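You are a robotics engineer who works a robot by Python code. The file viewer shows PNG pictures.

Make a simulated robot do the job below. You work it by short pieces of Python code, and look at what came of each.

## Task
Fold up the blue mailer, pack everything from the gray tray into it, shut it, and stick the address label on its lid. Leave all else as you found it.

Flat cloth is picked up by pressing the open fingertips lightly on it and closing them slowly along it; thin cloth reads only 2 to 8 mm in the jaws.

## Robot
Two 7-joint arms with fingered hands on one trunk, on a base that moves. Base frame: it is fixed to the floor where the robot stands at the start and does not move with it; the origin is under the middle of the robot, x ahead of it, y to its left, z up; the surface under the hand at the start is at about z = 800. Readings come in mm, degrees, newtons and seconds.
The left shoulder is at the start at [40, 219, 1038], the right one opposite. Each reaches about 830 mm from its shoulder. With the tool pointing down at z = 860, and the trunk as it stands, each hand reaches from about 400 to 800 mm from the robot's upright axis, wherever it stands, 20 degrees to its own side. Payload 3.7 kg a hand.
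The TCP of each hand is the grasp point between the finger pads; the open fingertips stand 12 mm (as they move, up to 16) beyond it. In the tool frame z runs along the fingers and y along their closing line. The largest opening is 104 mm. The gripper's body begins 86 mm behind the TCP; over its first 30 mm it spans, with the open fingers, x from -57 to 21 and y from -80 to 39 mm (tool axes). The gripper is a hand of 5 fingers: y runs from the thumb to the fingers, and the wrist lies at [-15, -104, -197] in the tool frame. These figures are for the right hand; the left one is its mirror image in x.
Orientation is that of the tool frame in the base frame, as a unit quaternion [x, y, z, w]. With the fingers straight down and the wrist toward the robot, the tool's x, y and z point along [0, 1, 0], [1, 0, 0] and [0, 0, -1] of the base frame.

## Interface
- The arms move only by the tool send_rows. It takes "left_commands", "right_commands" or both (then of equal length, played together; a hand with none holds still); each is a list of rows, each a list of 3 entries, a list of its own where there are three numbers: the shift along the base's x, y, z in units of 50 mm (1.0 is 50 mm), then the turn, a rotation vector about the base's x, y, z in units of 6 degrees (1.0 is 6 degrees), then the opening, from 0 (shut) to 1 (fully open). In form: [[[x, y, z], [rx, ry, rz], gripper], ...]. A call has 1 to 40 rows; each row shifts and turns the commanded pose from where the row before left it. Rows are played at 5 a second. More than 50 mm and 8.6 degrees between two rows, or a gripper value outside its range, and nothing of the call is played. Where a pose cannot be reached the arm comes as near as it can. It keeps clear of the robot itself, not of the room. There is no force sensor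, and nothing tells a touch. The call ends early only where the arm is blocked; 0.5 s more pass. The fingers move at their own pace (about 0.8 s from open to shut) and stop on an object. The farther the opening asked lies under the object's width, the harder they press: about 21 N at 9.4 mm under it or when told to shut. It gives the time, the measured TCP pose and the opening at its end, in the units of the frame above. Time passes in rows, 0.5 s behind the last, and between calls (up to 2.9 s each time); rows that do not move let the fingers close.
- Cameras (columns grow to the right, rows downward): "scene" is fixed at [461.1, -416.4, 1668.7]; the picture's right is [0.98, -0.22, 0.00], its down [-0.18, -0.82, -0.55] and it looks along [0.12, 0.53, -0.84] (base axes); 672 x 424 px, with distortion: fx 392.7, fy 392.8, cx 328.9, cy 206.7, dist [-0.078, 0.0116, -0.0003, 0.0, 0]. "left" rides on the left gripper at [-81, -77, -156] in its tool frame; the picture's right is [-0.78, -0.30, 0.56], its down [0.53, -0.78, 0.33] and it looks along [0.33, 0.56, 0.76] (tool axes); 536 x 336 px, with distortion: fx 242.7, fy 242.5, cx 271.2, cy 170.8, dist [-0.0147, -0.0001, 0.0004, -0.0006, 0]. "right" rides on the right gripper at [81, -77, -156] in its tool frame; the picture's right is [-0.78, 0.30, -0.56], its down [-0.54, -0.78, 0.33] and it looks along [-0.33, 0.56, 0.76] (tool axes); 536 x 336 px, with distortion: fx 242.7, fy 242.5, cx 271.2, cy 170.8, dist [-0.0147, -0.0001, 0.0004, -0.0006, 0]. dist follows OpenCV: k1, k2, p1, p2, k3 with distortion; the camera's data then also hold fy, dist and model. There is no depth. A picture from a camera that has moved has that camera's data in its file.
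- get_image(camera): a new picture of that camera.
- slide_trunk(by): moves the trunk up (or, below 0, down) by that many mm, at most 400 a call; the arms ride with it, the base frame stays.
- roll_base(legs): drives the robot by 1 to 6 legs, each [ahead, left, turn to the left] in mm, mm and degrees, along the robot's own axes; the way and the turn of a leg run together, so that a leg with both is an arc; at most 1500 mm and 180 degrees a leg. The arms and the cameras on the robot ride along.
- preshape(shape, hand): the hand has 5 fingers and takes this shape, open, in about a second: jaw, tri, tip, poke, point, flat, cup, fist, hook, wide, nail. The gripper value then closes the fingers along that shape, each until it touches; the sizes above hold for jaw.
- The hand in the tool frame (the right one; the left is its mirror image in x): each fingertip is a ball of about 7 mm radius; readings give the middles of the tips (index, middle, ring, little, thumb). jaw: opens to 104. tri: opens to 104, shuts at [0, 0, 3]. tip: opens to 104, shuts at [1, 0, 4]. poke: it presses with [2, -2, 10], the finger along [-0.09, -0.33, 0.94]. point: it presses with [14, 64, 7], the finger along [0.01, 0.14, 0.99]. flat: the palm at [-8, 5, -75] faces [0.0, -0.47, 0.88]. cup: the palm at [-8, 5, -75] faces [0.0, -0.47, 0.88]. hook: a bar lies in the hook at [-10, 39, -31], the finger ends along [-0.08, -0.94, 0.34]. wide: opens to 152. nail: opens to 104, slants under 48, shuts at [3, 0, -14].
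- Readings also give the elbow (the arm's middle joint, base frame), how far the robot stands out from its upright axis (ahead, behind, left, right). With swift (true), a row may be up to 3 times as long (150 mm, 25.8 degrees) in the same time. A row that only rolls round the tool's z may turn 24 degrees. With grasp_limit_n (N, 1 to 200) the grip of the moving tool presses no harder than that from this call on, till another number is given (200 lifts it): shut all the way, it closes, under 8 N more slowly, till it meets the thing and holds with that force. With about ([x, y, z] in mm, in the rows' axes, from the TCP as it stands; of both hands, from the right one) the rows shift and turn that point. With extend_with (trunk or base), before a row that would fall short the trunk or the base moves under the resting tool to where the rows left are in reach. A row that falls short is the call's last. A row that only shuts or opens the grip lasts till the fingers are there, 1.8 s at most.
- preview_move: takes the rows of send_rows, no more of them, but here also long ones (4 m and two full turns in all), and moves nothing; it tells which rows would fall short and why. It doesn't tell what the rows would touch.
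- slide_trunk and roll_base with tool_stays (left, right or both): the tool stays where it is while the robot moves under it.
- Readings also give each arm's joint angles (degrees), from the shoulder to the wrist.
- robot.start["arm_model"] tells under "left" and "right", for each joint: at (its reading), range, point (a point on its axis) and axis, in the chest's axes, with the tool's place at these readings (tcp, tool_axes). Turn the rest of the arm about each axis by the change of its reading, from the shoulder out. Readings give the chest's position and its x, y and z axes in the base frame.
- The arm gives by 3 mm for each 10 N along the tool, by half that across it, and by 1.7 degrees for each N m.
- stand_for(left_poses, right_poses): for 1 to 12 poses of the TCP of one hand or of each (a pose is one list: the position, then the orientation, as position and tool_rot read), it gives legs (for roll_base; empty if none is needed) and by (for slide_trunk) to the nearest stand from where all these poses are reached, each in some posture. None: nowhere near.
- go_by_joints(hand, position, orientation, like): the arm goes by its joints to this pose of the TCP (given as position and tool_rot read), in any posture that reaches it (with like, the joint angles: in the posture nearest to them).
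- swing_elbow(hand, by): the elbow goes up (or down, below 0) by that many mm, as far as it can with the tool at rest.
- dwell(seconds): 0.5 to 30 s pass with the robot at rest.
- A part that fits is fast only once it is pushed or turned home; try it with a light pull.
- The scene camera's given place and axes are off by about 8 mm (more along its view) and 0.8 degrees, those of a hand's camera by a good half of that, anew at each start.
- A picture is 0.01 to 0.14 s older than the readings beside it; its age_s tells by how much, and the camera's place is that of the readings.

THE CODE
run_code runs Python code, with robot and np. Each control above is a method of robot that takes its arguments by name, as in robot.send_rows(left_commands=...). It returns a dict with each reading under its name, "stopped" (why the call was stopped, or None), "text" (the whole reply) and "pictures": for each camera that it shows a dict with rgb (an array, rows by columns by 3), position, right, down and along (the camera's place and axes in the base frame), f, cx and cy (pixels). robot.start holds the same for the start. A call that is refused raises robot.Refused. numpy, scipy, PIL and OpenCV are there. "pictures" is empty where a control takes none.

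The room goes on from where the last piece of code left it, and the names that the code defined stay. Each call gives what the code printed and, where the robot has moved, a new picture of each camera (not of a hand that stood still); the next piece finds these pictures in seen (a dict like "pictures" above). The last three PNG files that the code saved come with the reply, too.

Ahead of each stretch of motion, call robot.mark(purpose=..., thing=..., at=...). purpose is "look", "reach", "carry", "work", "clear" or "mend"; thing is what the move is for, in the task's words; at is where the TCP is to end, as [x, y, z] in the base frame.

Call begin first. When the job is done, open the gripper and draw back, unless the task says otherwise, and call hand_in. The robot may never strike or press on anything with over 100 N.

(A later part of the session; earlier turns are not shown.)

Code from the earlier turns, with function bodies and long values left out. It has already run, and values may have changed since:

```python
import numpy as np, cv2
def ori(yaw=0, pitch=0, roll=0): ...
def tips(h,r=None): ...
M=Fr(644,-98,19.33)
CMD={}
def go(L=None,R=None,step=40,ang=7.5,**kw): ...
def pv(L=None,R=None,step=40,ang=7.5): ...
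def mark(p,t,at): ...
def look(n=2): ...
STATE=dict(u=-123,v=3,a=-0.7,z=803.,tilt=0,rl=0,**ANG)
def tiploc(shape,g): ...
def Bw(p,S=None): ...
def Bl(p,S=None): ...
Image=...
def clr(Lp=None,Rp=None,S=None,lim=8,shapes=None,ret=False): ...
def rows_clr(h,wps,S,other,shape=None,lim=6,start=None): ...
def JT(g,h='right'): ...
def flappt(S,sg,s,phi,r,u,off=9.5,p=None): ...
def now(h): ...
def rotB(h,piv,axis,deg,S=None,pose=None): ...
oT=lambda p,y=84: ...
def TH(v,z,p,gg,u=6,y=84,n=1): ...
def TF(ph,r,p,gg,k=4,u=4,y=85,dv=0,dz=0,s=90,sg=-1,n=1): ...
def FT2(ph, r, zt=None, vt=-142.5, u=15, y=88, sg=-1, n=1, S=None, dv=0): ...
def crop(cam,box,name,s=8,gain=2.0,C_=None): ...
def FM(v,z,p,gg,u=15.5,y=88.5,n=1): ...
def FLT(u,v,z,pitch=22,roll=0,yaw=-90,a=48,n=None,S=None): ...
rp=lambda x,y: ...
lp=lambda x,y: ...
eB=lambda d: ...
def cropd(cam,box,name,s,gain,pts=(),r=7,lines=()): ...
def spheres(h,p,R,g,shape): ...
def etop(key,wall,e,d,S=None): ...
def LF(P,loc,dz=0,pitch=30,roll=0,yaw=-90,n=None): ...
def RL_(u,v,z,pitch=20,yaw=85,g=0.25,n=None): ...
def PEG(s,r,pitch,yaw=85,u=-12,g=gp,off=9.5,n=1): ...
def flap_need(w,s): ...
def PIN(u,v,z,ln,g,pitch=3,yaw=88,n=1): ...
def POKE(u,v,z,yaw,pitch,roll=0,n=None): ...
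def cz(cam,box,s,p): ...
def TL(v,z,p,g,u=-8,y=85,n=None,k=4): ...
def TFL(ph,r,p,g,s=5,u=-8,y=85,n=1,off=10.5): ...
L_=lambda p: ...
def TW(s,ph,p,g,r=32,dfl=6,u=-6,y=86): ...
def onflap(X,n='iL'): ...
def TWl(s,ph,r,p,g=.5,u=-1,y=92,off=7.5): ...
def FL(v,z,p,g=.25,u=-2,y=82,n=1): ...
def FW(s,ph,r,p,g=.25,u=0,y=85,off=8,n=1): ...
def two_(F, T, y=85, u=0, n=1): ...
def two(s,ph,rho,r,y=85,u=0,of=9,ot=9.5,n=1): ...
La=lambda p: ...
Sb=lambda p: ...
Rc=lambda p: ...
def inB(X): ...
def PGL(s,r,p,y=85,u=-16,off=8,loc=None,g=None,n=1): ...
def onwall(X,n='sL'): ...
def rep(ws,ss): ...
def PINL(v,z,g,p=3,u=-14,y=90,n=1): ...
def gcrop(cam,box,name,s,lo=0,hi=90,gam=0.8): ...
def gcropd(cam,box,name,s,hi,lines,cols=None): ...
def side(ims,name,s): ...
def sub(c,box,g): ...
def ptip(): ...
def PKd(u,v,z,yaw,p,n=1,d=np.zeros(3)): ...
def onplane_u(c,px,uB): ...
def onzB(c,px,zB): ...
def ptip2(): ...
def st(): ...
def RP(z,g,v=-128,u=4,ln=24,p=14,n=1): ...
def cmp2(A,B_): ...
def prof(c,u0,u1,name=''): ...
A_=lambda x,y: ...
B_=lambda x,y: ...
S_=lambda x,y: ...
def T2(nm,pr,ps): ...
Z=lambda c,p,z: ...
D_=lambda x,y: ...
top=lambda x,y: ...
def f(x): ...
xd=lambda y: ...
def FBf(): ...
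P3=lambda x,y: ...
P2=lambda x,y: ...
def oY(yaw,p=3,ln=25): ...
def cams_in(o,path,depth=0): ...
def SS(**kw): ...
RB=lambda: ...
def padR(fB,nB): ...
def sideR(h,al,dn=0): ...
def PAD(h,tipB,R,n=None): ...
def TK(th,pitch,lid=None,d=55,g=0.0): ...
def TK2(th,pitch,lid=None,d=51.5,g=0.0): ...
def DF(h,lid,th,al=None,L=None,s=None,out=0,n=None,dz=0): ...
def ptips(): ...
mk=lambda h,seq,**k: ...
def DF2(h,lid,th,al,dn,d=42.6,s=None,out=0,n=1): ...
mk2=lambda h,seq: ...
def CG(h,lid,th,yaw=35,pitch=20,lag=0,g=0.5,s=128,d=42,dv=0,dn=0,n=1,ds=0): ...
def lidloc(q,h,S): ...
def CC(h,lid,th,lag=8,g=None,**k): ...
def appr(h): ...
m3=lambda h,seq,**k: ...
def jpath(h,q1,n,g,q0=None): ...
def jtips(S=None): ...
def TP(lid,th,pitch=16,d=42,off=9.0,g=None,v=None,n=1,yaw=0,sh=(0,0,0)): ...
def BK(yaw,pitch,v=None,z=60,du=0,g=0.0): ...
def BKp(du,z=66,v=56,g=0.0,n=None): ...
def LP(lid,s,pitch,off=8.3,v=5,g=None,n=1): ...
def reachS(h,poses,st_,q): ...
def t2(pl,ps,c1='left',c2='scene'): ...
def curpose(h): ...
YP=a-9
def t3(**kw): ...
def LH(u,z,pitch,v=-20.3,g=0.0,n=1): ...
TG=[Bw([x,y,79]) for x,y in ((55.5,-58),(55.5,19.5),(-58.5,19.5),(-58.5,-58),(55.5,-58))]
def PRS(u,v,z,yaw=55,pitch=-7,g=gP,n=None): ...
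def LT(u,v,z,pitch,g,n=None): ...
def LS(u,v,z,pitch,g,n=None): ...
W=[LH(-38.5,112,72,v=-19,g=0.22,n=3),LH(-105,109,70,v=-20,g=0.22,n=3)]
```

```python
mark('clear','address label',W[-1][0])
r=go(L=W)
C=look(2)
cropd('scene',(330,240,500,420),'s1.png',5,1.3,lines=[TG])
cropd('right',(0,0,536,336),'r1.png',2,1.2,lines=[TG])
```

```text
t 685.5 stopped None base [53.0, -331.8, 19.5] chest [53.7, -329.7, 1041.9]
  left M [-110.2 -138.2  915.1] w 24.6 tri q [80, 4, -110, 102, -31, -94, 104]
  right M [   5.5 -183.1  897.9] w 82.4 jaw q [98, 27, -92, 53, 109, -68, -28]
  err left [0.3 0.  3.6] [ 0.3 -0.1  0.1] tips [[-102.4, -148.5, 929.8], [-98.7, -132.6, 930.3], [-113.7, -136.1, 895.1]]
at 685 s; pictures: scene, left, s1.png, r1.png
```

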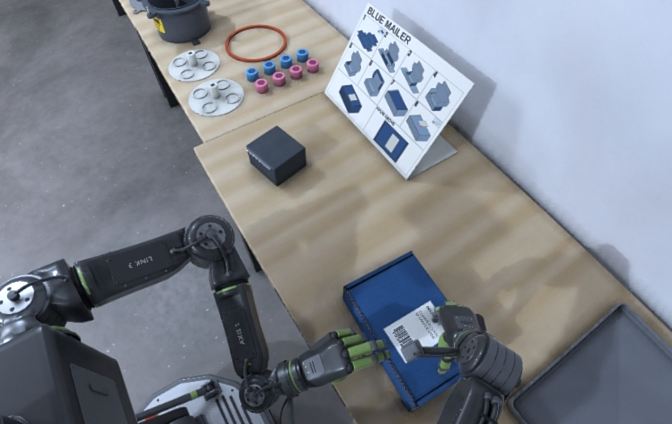

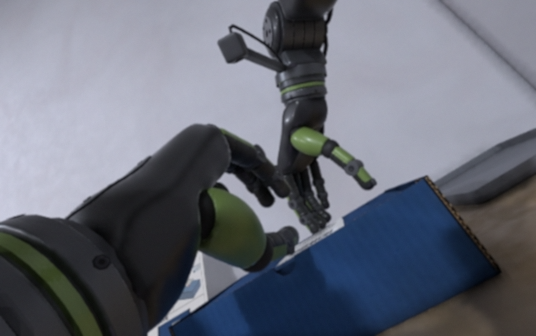

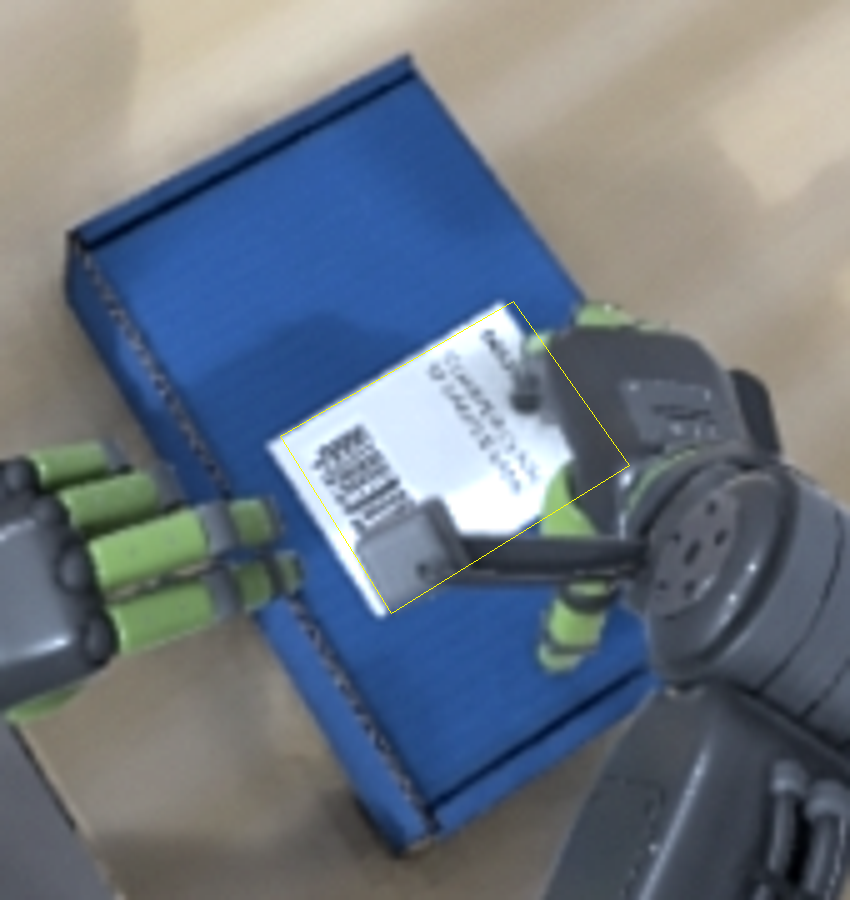

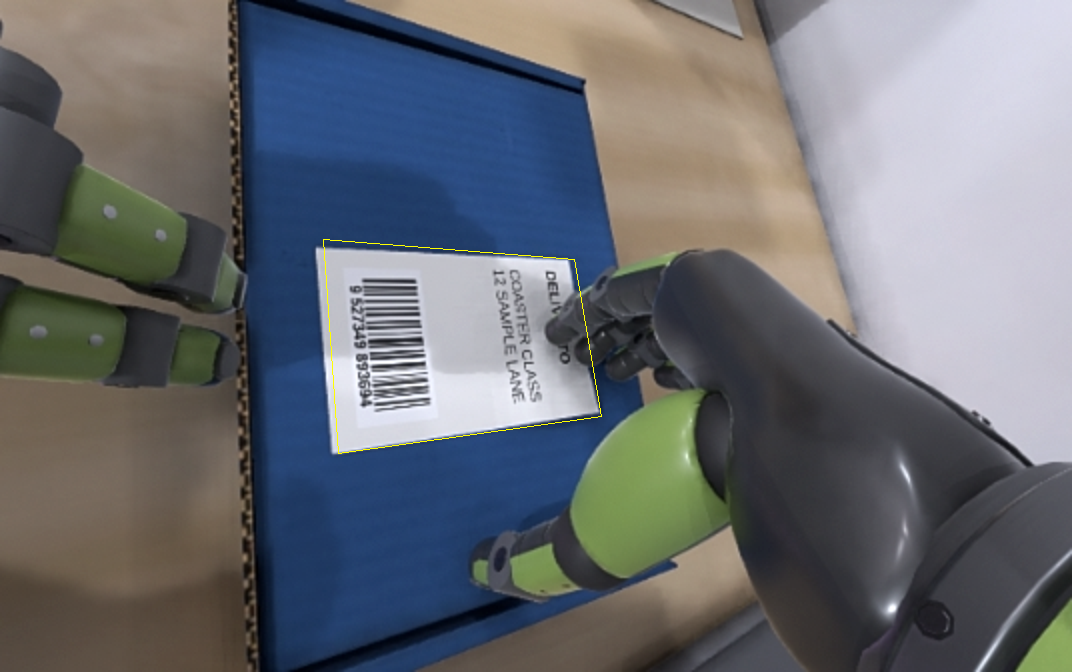

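```python
WL=[LS(-104,-24,68,62,0.05,3),LS(-96,-24,62,62,0.05,2)]
mark('reach','blue mailer',WL[-1][0])
r=go(L=WL)
WR=[PRS(-10,-20,82.5,n=6)]
mark('work','address label',PRS(-50,-21,82.5)[0])
pv(R=[PRS(-50,-21,82.5,n=10)])
C=look(1)
cropd('right',(0,0,536,336),'r1.png',2,1.2,lines=[TG])
print(Bl(M.l(tips('left'))).round(1)); print(Bl(M.l(tips('right'))).round(1))
```

```text
t 686.9 stopped None base [53.0, -331.8, 19.5] chest [53.9, -329.7, 1042.1]
  left M [-110.7 -144.9  857.8] w 5.6 tri q [74, 3, -109, 99, -28, -92, 107]
  right M [   5.8 -183.1  898.3] w 83.1 jaw q [98, 27, -92, 53, 109, -67, -28]
  err left [-0.6 -1.4 -0.1] [0.  0.1 0.1] tips [[-106.9, -153.6, 862.7], [-102.2, -136.3, 864.4], [-112.0, -144.5, 849.0]]
10 every row is in reach
right fingertips at the last pose, as now bent (base frame): [[631.0, -248.0, 885.0], [647.0, -254.0, 885.0], [663.0, -259.0, 889.0], [678.0, -262.0, 904.0], [605.0, -343.0, 898.0]]
[[-100.6  -35.2   60.2]
 [ -96.9  -17.6   61.9]
 [-152.8    6.3   75.3]
 [-158.8   18.    77.3]
 [-106.1  -26.4   46.5]]
[[ 36.6 -14.9  87. ]
 [ 50.2 -25.2  86.8]
 [ 64.9 -34.8  90.1]
 [ 78.2 -41.7 105.6]
 [-15.7 -98.8  98.3]]
at 687 s; pictures: scene, left, r1.png
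```

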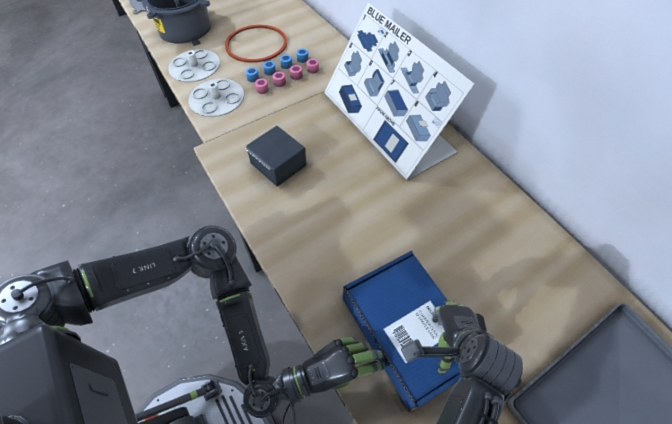

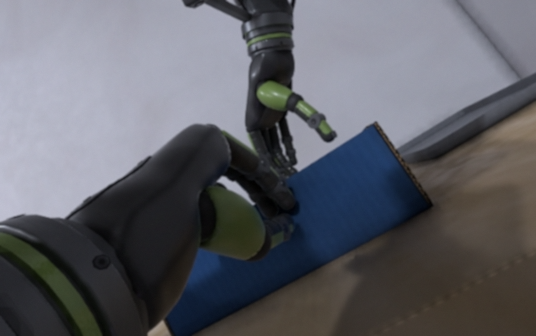

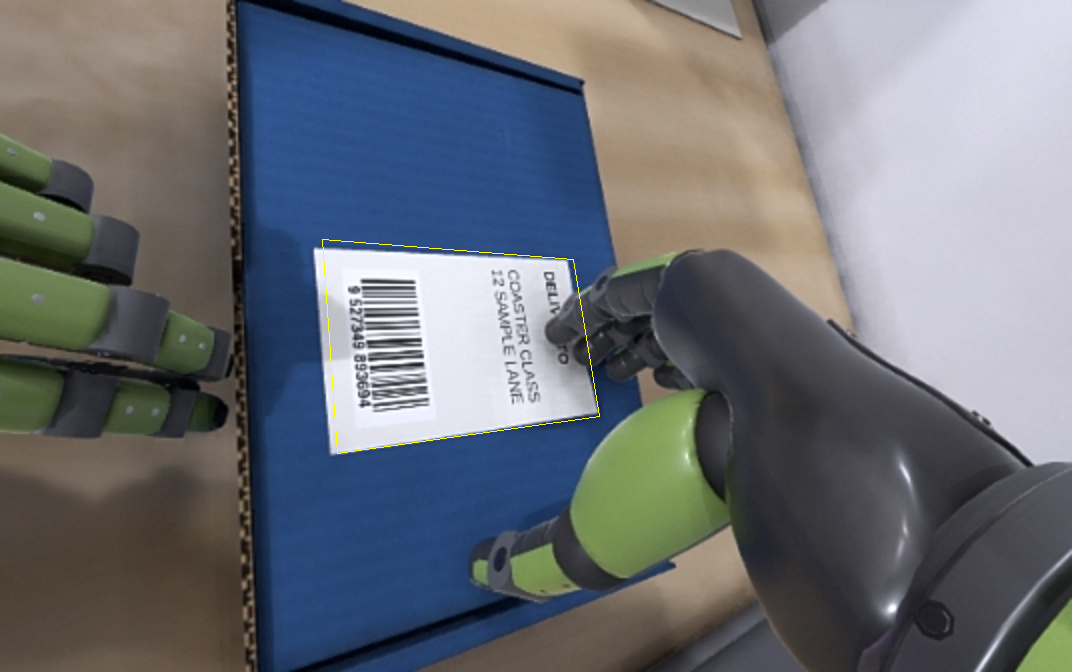

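```python
mark('work','address label',PRS(-50,-21,82)[0])
r=go(R=[PRS(-50,-21,82,n=12)])
C=look(2)
cropd('right',(0,0,536,336),'r1.png',2,1.2,lines=[TG])
cropd('scene',(330,240,500,420),'s1.png',5,1.3,lines=[TG])
print(Bl(M.l(tips('left'))).round(1)); print(Bl(M.l(tips('right'))).round(1))
```

```text
t 689.7 stopped None base [53.0, -331.8, 19.5] chest [54.7, -329.3, 1039.7]
  left M [-110.7 -144.6  858.1] w 4.5 tri q [75, 3, -110, 99, -28, -92, 107]
  right M [ -85.5 -180.8  895.7] w 82.8 jaw q [101, 42, -95, 86, 103, -63, -9]
  err right [ 1.7 -2.5  1.7] [ 0.2 -0.1 -0.2] tips [[-60.1, -138.8, 886.5], [-47.1, -149.9, 886.3], [-117.0, -219.6, 898.6]]
[[ -98.3  -36.5   62.5]
 [ -96.1  -19.    61.6]
 [-152.2    6.1   74.9]
 [-157.2   18.1   78. ]
 [-106.4  -26.    44.9]]
[[ -54.7  -17.8   84. ]
 [ -41.1  -28.1   83.8]
 [ -26.4  -37.7   87.1]
 [ -13.1  -44.5  102.7]
 [-107.  -101.6   96.1]]
at 690 s; pictures: scene, right, r1.png, s1.png
```

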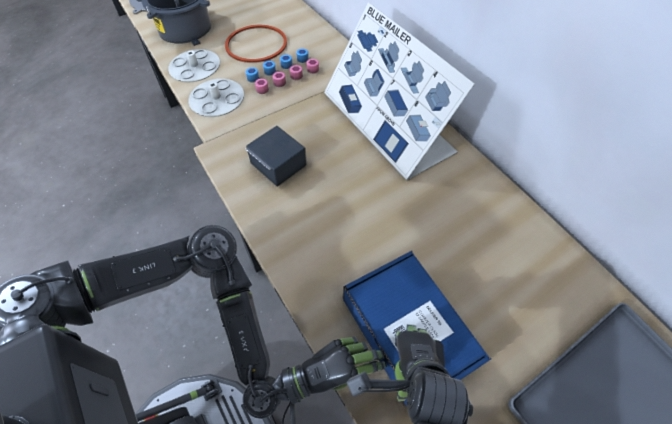

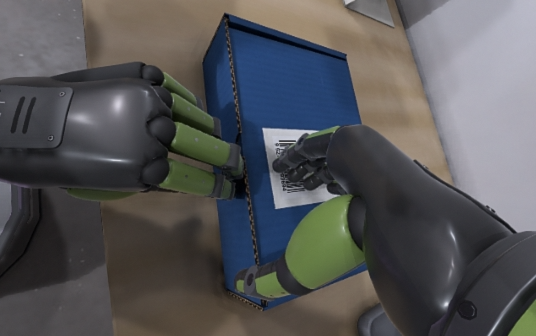

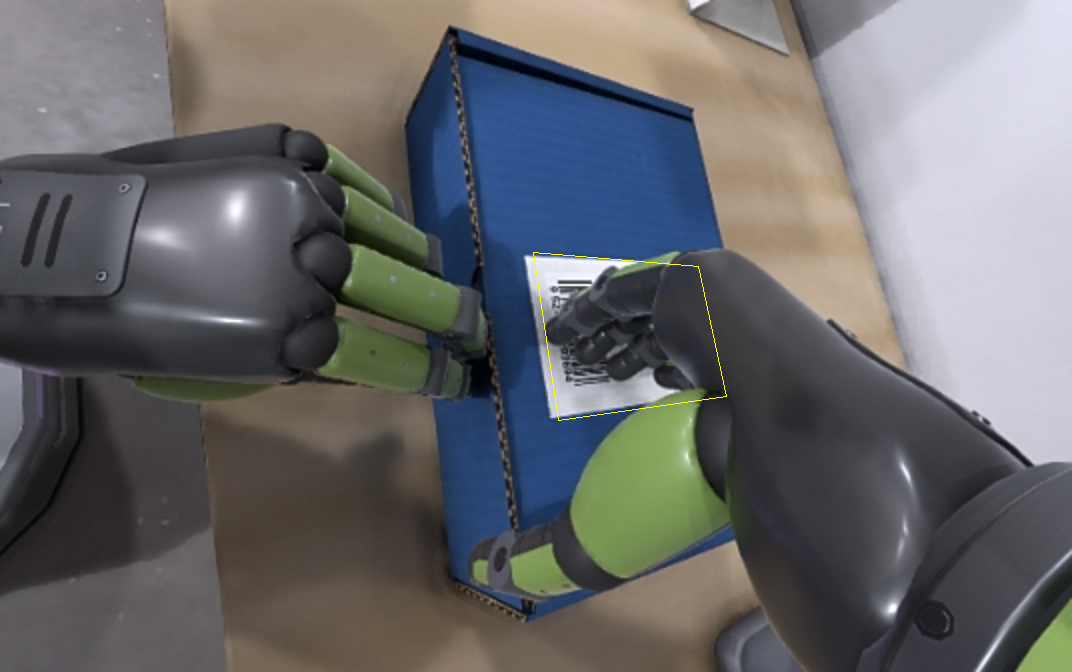

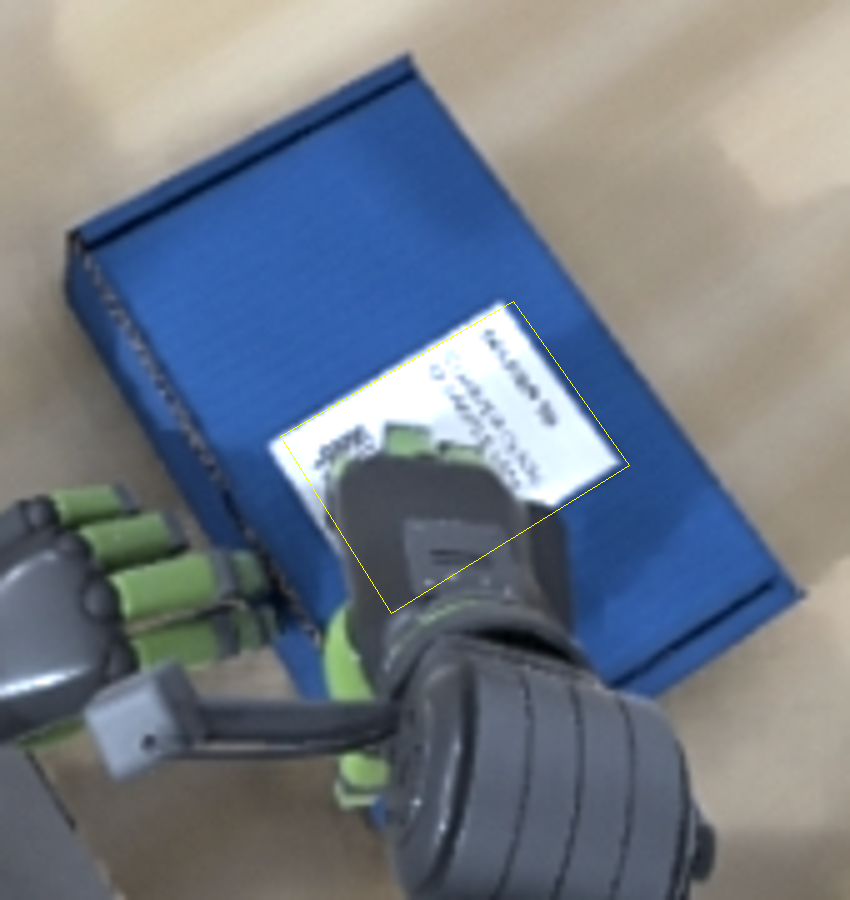

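```python
mark('work','address label',PRS(-51,-21,77.5)[0])
r=go(R=[PRS(-51,-21,77.5,n=2)])
C=look(2)
cropd('right',(0,0,536,336),'r1.png',2,1.2,lines=[TG])
cropd('left',(0,0,536,336),'l1.png',2,1.6)
print(Bl(M.l(tips('right'))).round(1))
```

```text
t 690.4 stopped None base [53.0, -331.8, 19.5] chest [54.5, -329.4, 1039.7]
  left M [-110.6 -144.7  858.1] w 4.7 tri q [75, 3, -110, 99, -27, -92, 107]
  right M [ -85.6 -179.5  894. ] w 82.2 jaw q [101, 42, -95, 86, 102, -62, -9]
  err right [ 2.5 -1.2  4.5] [ 0.5 -0.7 -0.4] tips [[-60.1, -137.5, 885.3], [-46.1, -149.7, 885.6], [-117.3, -218.2, 896.3]]
[[ -54.7  -16.5   82.8]
 [ -40.1  -27.8   83.1]
 [ -26.5  -36.5   86.1]
 [ -13.4  -43.5  101.7]
 [-107.4 -100.2   93.8]]
at 690 s; pictures: scene, r1.png, l1.png
```

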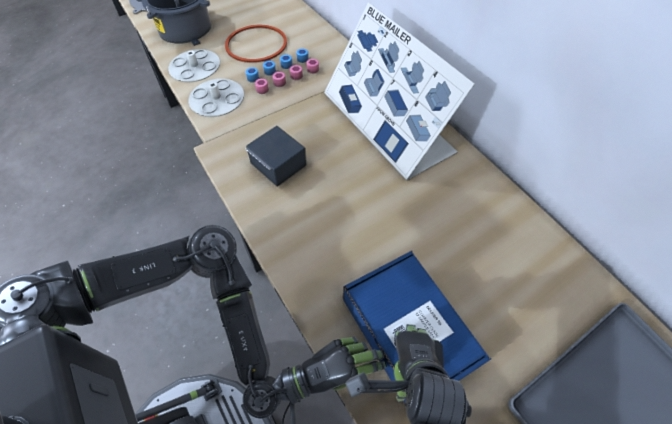

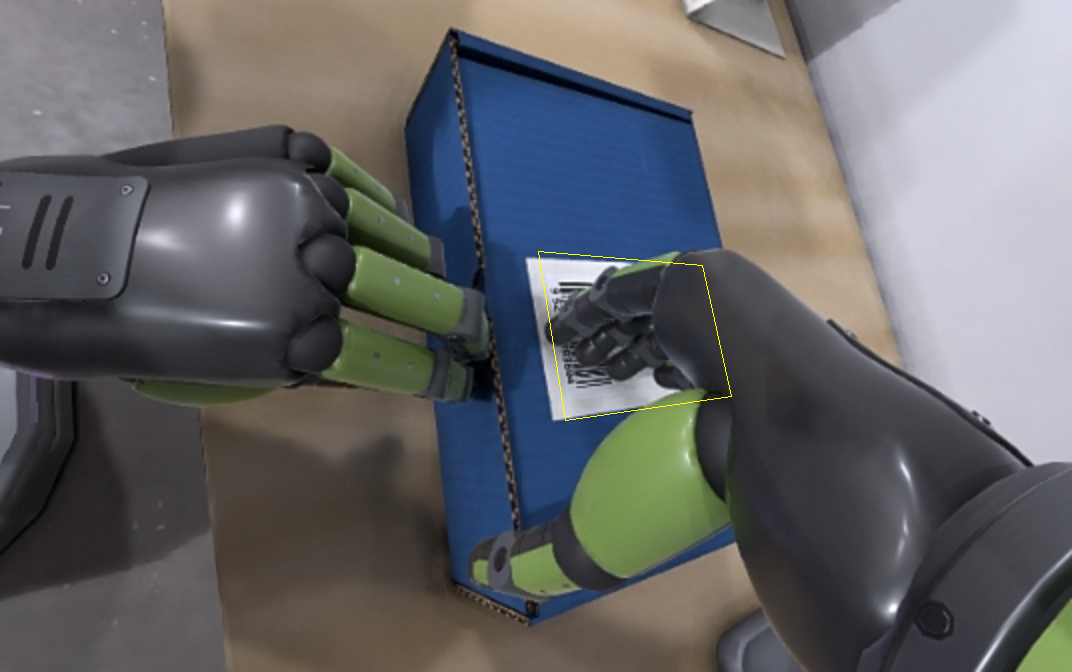

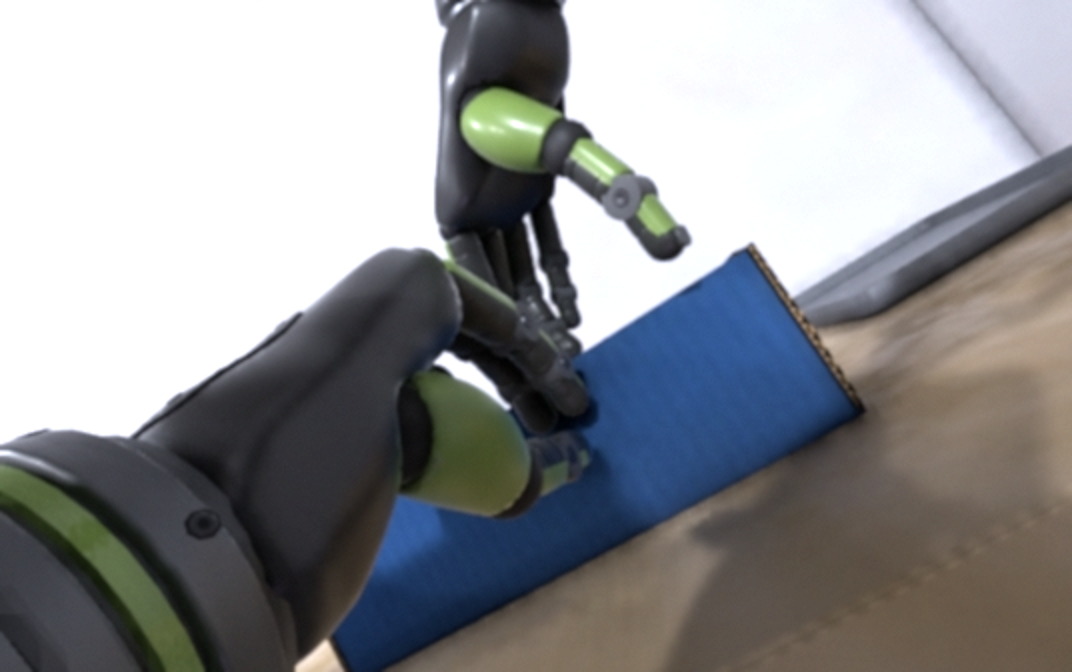

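```python
def lane(v):
    return [PRS(-40,(v-21)/2 if v>-21 else -10,96,n=1),PRS(30,v,98,n=2),PRS(43,v,90,n=1),PRS(43,v,81,n=2),PRS(-50,v-1,78.5,n=9)]
W1=lane(3); W2=lane(-42)
pv(R=W1+W2)
rows_clr('right',W1+W2,STATE,CMD['left'],shape='jaw',lim=3)
```

```text
30 every row is in reach
right fingertips at the last pose, as now bent (base frame): [[637.0, -269.0, 881.0], [654.0, -275.0, 882.0], [669.0, -279.0, 885.0], [684.0, -283.0, 900.0], [611.0, -364.0, 894.0]]
0 
1 
2 
3 
4 r:lid index-0,middle-1,ring3
5 r:lid index-5,middle-6,ring-2
6 r:lid index-5,middle-6,ring-2
7 r:lid index-5,middle-6,ring-2
8 r:lid index-5,middle-6,ring-2
9 r:lid index-5,middle-6,ring-3
10 r:lid index-6,middle-7,ring-3
11 r:lid index-6,middle-7,ring-3
12 LR 38 index/thumb | r:lid index-6,middle-7,ring-3
13 LR 35 index/thumb | r:lid index-6,middle-7,ring-3
14 LR 26 ring/index | r:lid index-6,middle-7,ring-4
15 
16 
17 
18 
19 r:lid index-0,middle-1,ring3
20 r:lid index-5,middle-6,ring-2
21 r:lid index-5,middle-6,ring-2
22 r:lid index-5,middle-6,ring-2
23 r:lid index-5,middle-6,ring-2
24 r:lid index-5,middle-6,ring-3
25 r:lid index-6,middle-7,ring-3
26 r:lid index-6,middle-7,ring-3
27 r:lid index-6,middle-7,ring-3
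28 LR 39 index/index | r:lid index-6,middle-7,ring-3
29 LR 29 index/index | r:lid index-6,middle-7,ring-4
at 690 s; pictures: scene
```

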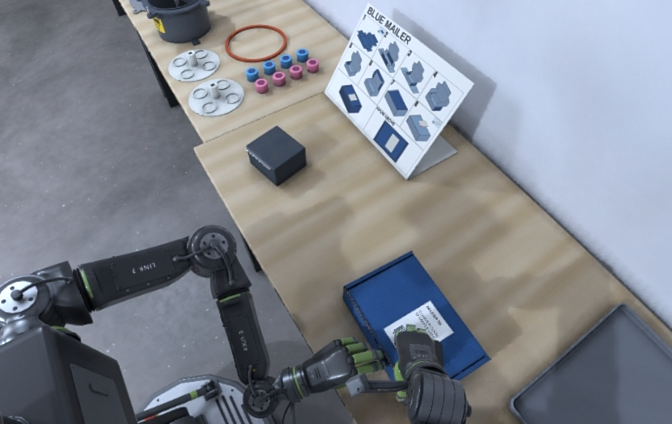

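```python
def lane(v,v0):
    return [PRS(-47,v0,95,n=1),PRS(-10,(v+v0)/2,101,n=1),PRS(28,v,99,n=1),PRS(43,v,91,n=1),PRS(43,v,81,n=2),PRS(-50,v-1,78.5,n=9)]
W1=lane(3,-21)
mark('work','address label',W1[-1][0])
r=go(R=W1)
C=look(2)
cropd('right',(0,0,536,336),'r1.png',2,1.2,lines=[TG])
cropd('scene',(330,240,500,420),'s1.png',5,1.3,lines=[TG])
print(Bl(M.l(tips('left'))).round(1)); print(Bl(M.l(tips('right'))).round(1))
```

```text
t 693.8 stopped None base [53.0, -331.8, 19.5] chest [54.2, -329.4, 1037.9]
  left M [-110.3 -144.7  858.2] w 4.2 tri q [76, 3, -110, 99, -27, -92, 107]
  right M [ -85.1 -157.8  895.2] w 82.2 jaw q [101, 40, -95, 86, 101, -62, -6]
  err right [ 0.7 -2.5  4.7] [ 0.6 -0.8 -0.4] tips [[-59.6, -115.8, 886.6], [-46.9, -127.9, 885.5], [-116.8, -196.6, 897.4]]
[[ -97.9  -36.6   62.6]
 [ -95.3  -19.2   61.6]
 [-151.7    6.1   75.1]
 [-156.7   18.1   78.2]
 [-106.1  -26.1   45. ]]
[[ -55.4    5.2   84.1]
 [ -42.1   -6.1   83. ]
 [ -27.2  -14.9   87.4]
 [ -14.1  -21.8  103. ]
 [-108.1  -78.6   94.9]]
at 694 s; pictures: scene, right, r1.png, s1.png
```

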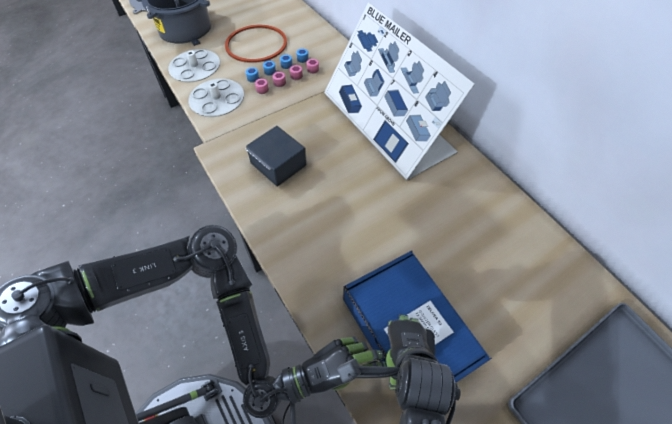

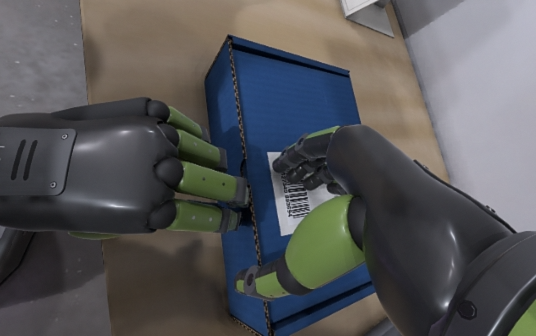

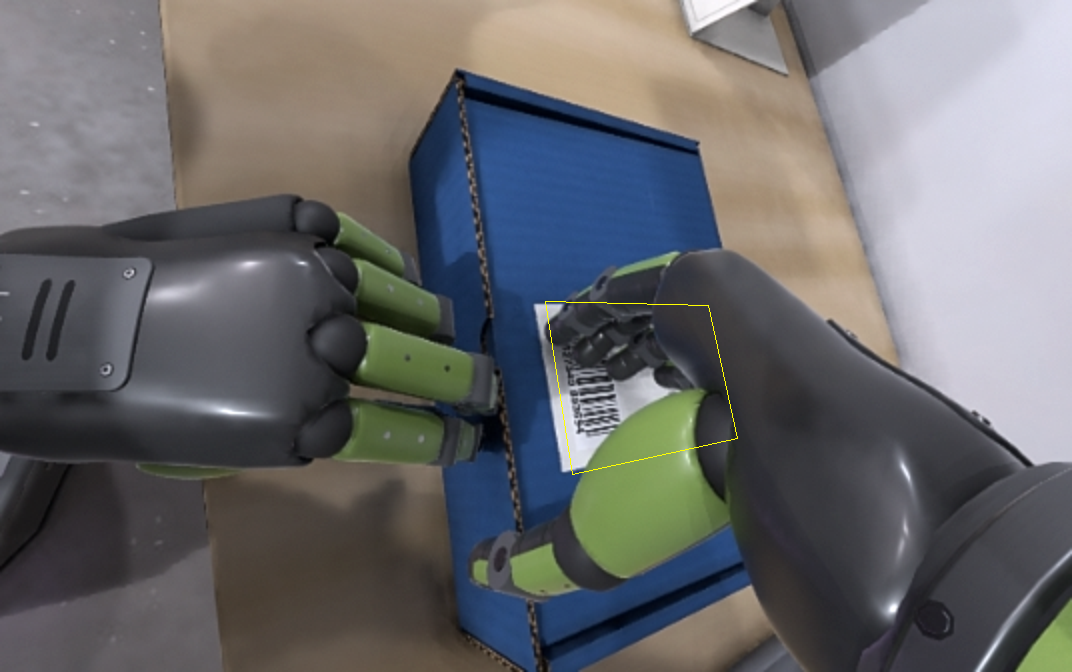

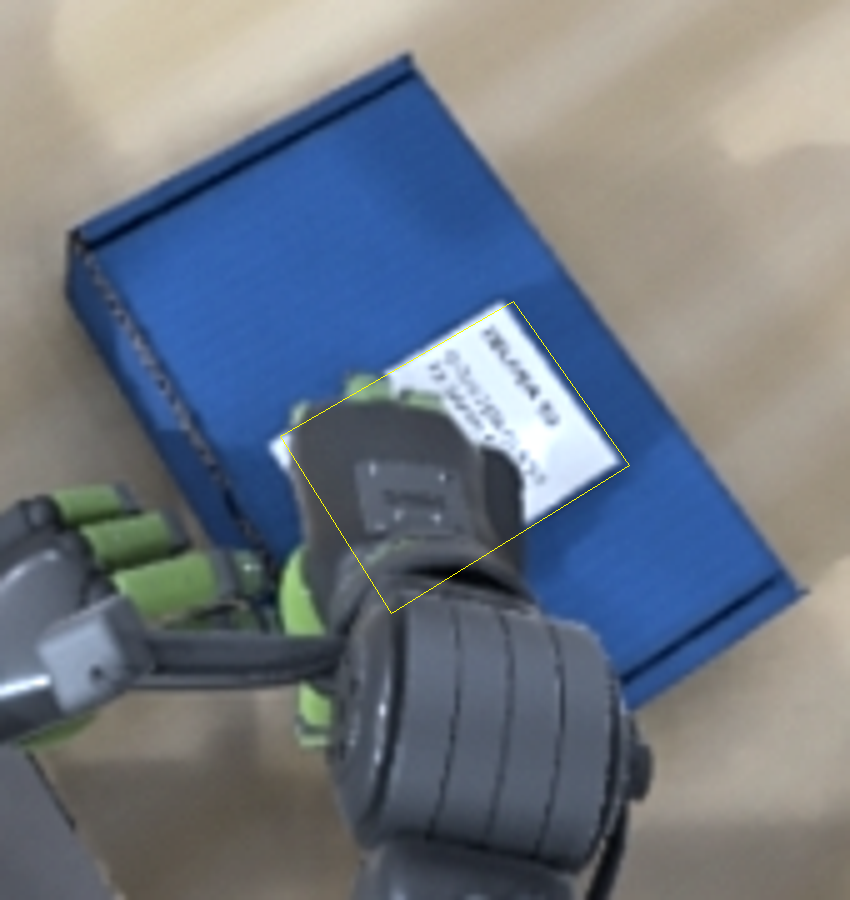

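```python
W2=lane(-39,2)
mark('work','address label',W2[-1][0])
r=go(R=W2)
C=look(2)
cropd('right',(0,0,536,336),'r1.png',2,1.2,lines=[TG])
print(Bl(M.l(tips('left'))).round(1)); print(Bl(M.l(tips('right'))).round(1))
# plan clearing
RC=[PRS(-50,-40,105,n=1),(PRS(-75,-120,200,g=1.0)[0],PRS(-75,-120,200,yaw=40,pitch=5)[1],1.0,4)]
LC=[LS(-120,-22,70,62,0.1,1),(LS(-175,70,170,55,0.05)[0],LS(-175,70,170,55,0.05)[1],1.0,4)]
pv(L=LC,R=RC)
clr(LC[-1][:3],RC[-1][:3],STATE,40)
```

```text
t 697.2 stopped None base [53.0, -331.8, 19.5] chest [54.2, -329.5, 1038.0]
  left M [-110.2 -144.6  858.4] w 4.8 tri q [76, 3, -110, 99, -27, -92, 107]
  right M [ -85.2 -199.   895.1] w 82.5 jaw q [102, 45, -96, 86, 104, -63, -12]
  err right [ 3.  -1.7  4.6] [ 0.6 -0.8 -0.4] tips [[-59.6, -157.0, 886.5], [-46.0, -169.0, 885.7], [-116.9, -237.8, 897.3]]
[[ -97.7  -36.5   62.8]
 [ -94.7  -18.2   62.1]
 [-151.7    6.2   75.2]
 [-156.7   18.2   78.3]
 [-105.9  -26.    45.2]]
[[ -53.1  -35.9   84. ]
 [ -38.9  -47.2   83.2]
 [ -25.   -56.    87.3]
 [ -11.8  -63.   102.9]
 [-105.8 -119.7   94.8]]
5 every row is in reach
left fingertips at the last pose, as now bent (base frame): [[495.0, -209.0, 972.0], [493.0, -191.0, 973.0], [433.0, -183.0, 993.0], [426.0, -173.0, 996.0], [482.0, -202.0, 957.0]]
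right fingertips at the last pose, as now bent (base frame): [[643.0, -363.0, 1014.0], [658.0, -373.0, 1014.0], [672.0, -382.0, 1018.0], [683.0, -392.0, 1033.0], [593.0, -448.0, 1006.0]]
LR 183 index/index
at 697 s; pictures: scene, right, r1.png
```

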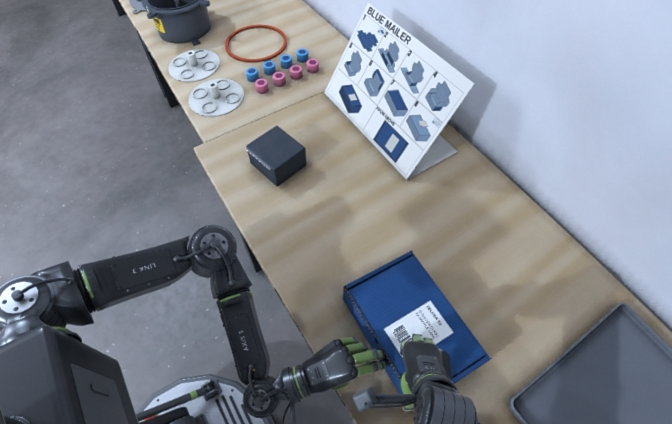

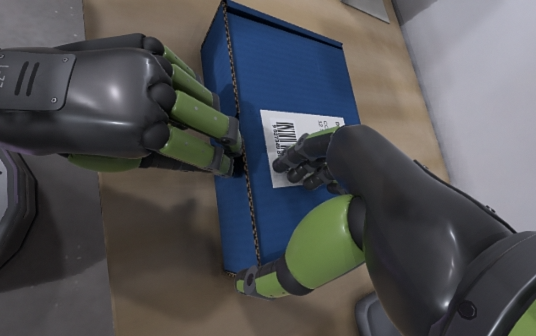

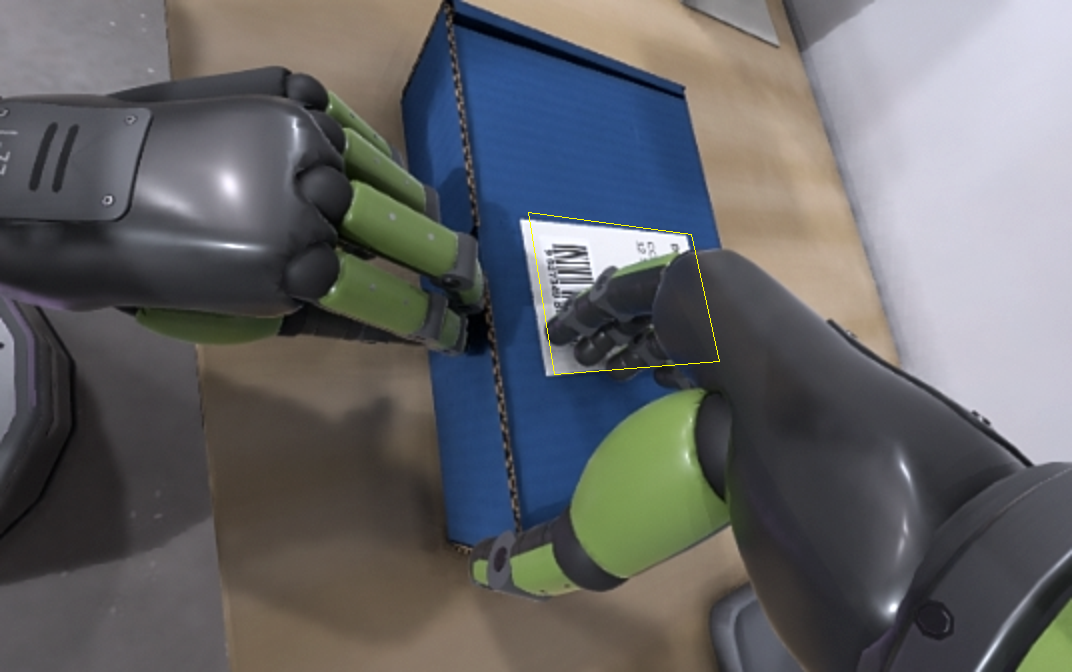

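```python
mark('clear','blue mailer',RC[-1][0])
r=go(L=LC,R=RC)
C=look(3)
cropd('right',(0,0,536,336),'r1.png',2,1.2)
cropd('left',(0,0,536,336),'l1.png',2,1.3)
cropd('scene',(330,240,500,420),'s1.png',5,1.3)
```

```text
t 698.7 stopped None base [52.9, -331.8, 19.5] chest [52.7, -329.1, 1041.9]
  left M [-187.8  -45.6  965.9] w 95.6 tri q [82, 21, -95, 136, -13, -103, 89]
  right M [-123.3 -285.8 1013.8] w 103.7 jaw q [112, 63, -88, 97, 103, -67, -1]
  err left [-3.3 -0.5 -1. ] [ 0.3 -0.  -0.1] tips [[-154.6, -62.3, 1011.4], [-150.5, -45.5, 1010.7], [-219.0, -39.1, 917.7]]
  err right [ 0.7 -1.9  0.6] [ 0.1 -0.1 -0. ] tips [[-80.2, -245.6, 1015.5], [-69.4, -259.1, 1015.1], [-170.1, -320.9, 1006.2]]
at 699 s; pictures: scene, right, left, r1.png, l1.png, s1.png
```

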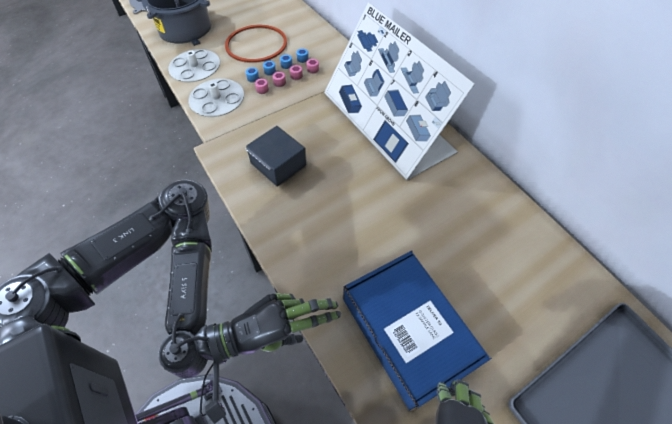

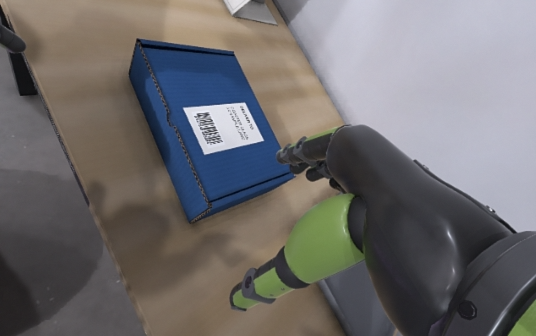

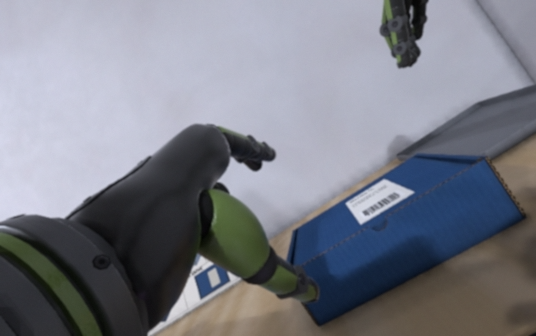

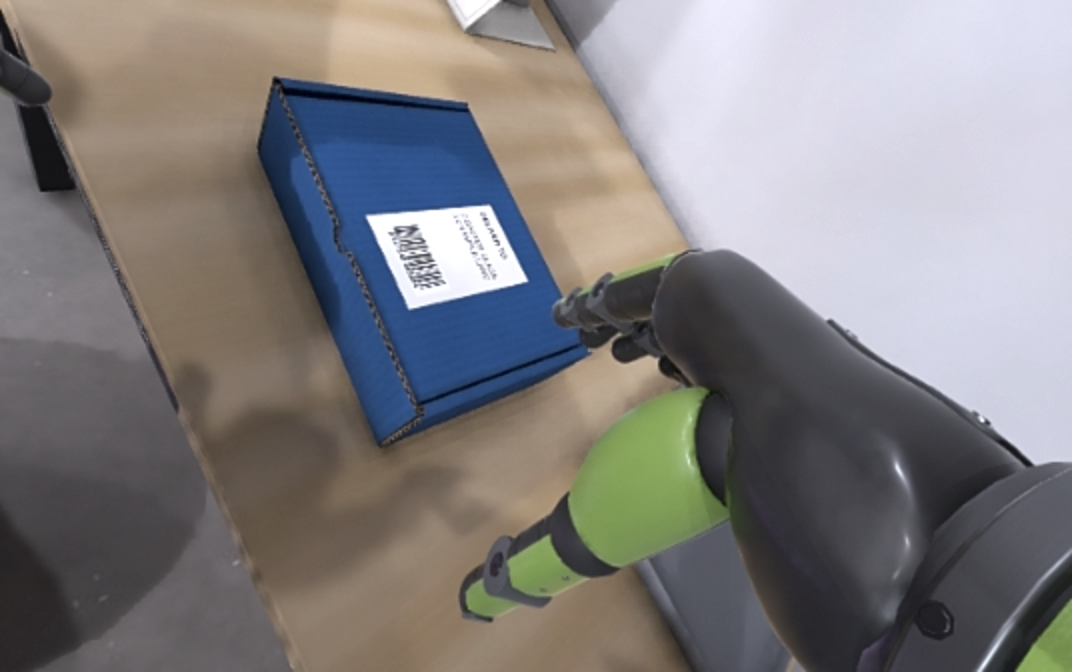

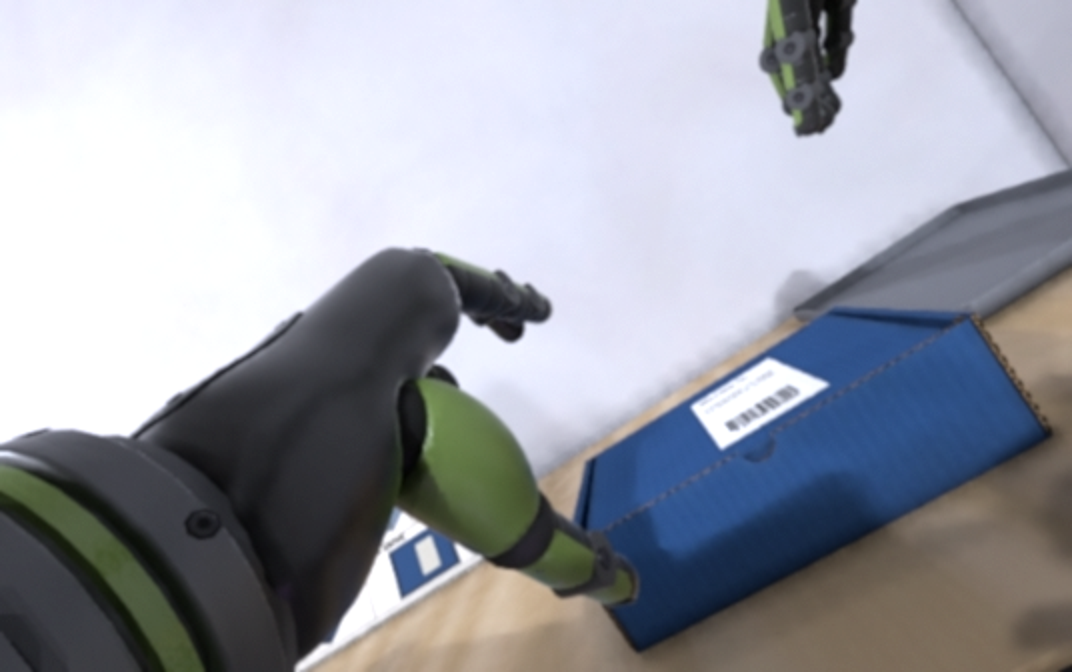

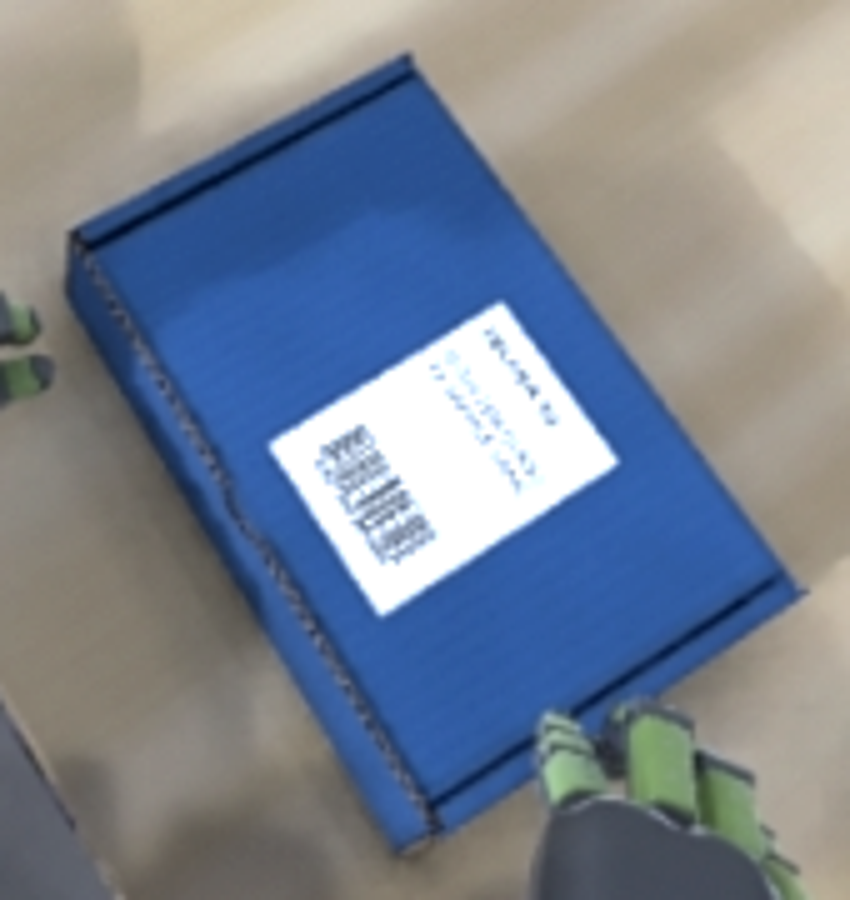

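```python
A=robot.start['pictures']['scene']['rgb']; B_=robot.get_image(camera='scene')['pictures']['scene']['rgb']
im=np.concatenate([A,B_],0)
Image.fromarray(im).resize((672*2,424*4),Image.BICUBIC).save('cmp.png')
bl=(A.astype(float)*0.5+B_.astype(float)*0.5).astype(np.uint8)
Image.fromarray(bl).resize((672*2,424*2),Image.BICUBIC).save('blend.png')
```

```text
at 699 s; pictures: cmp.png, blend.png
```

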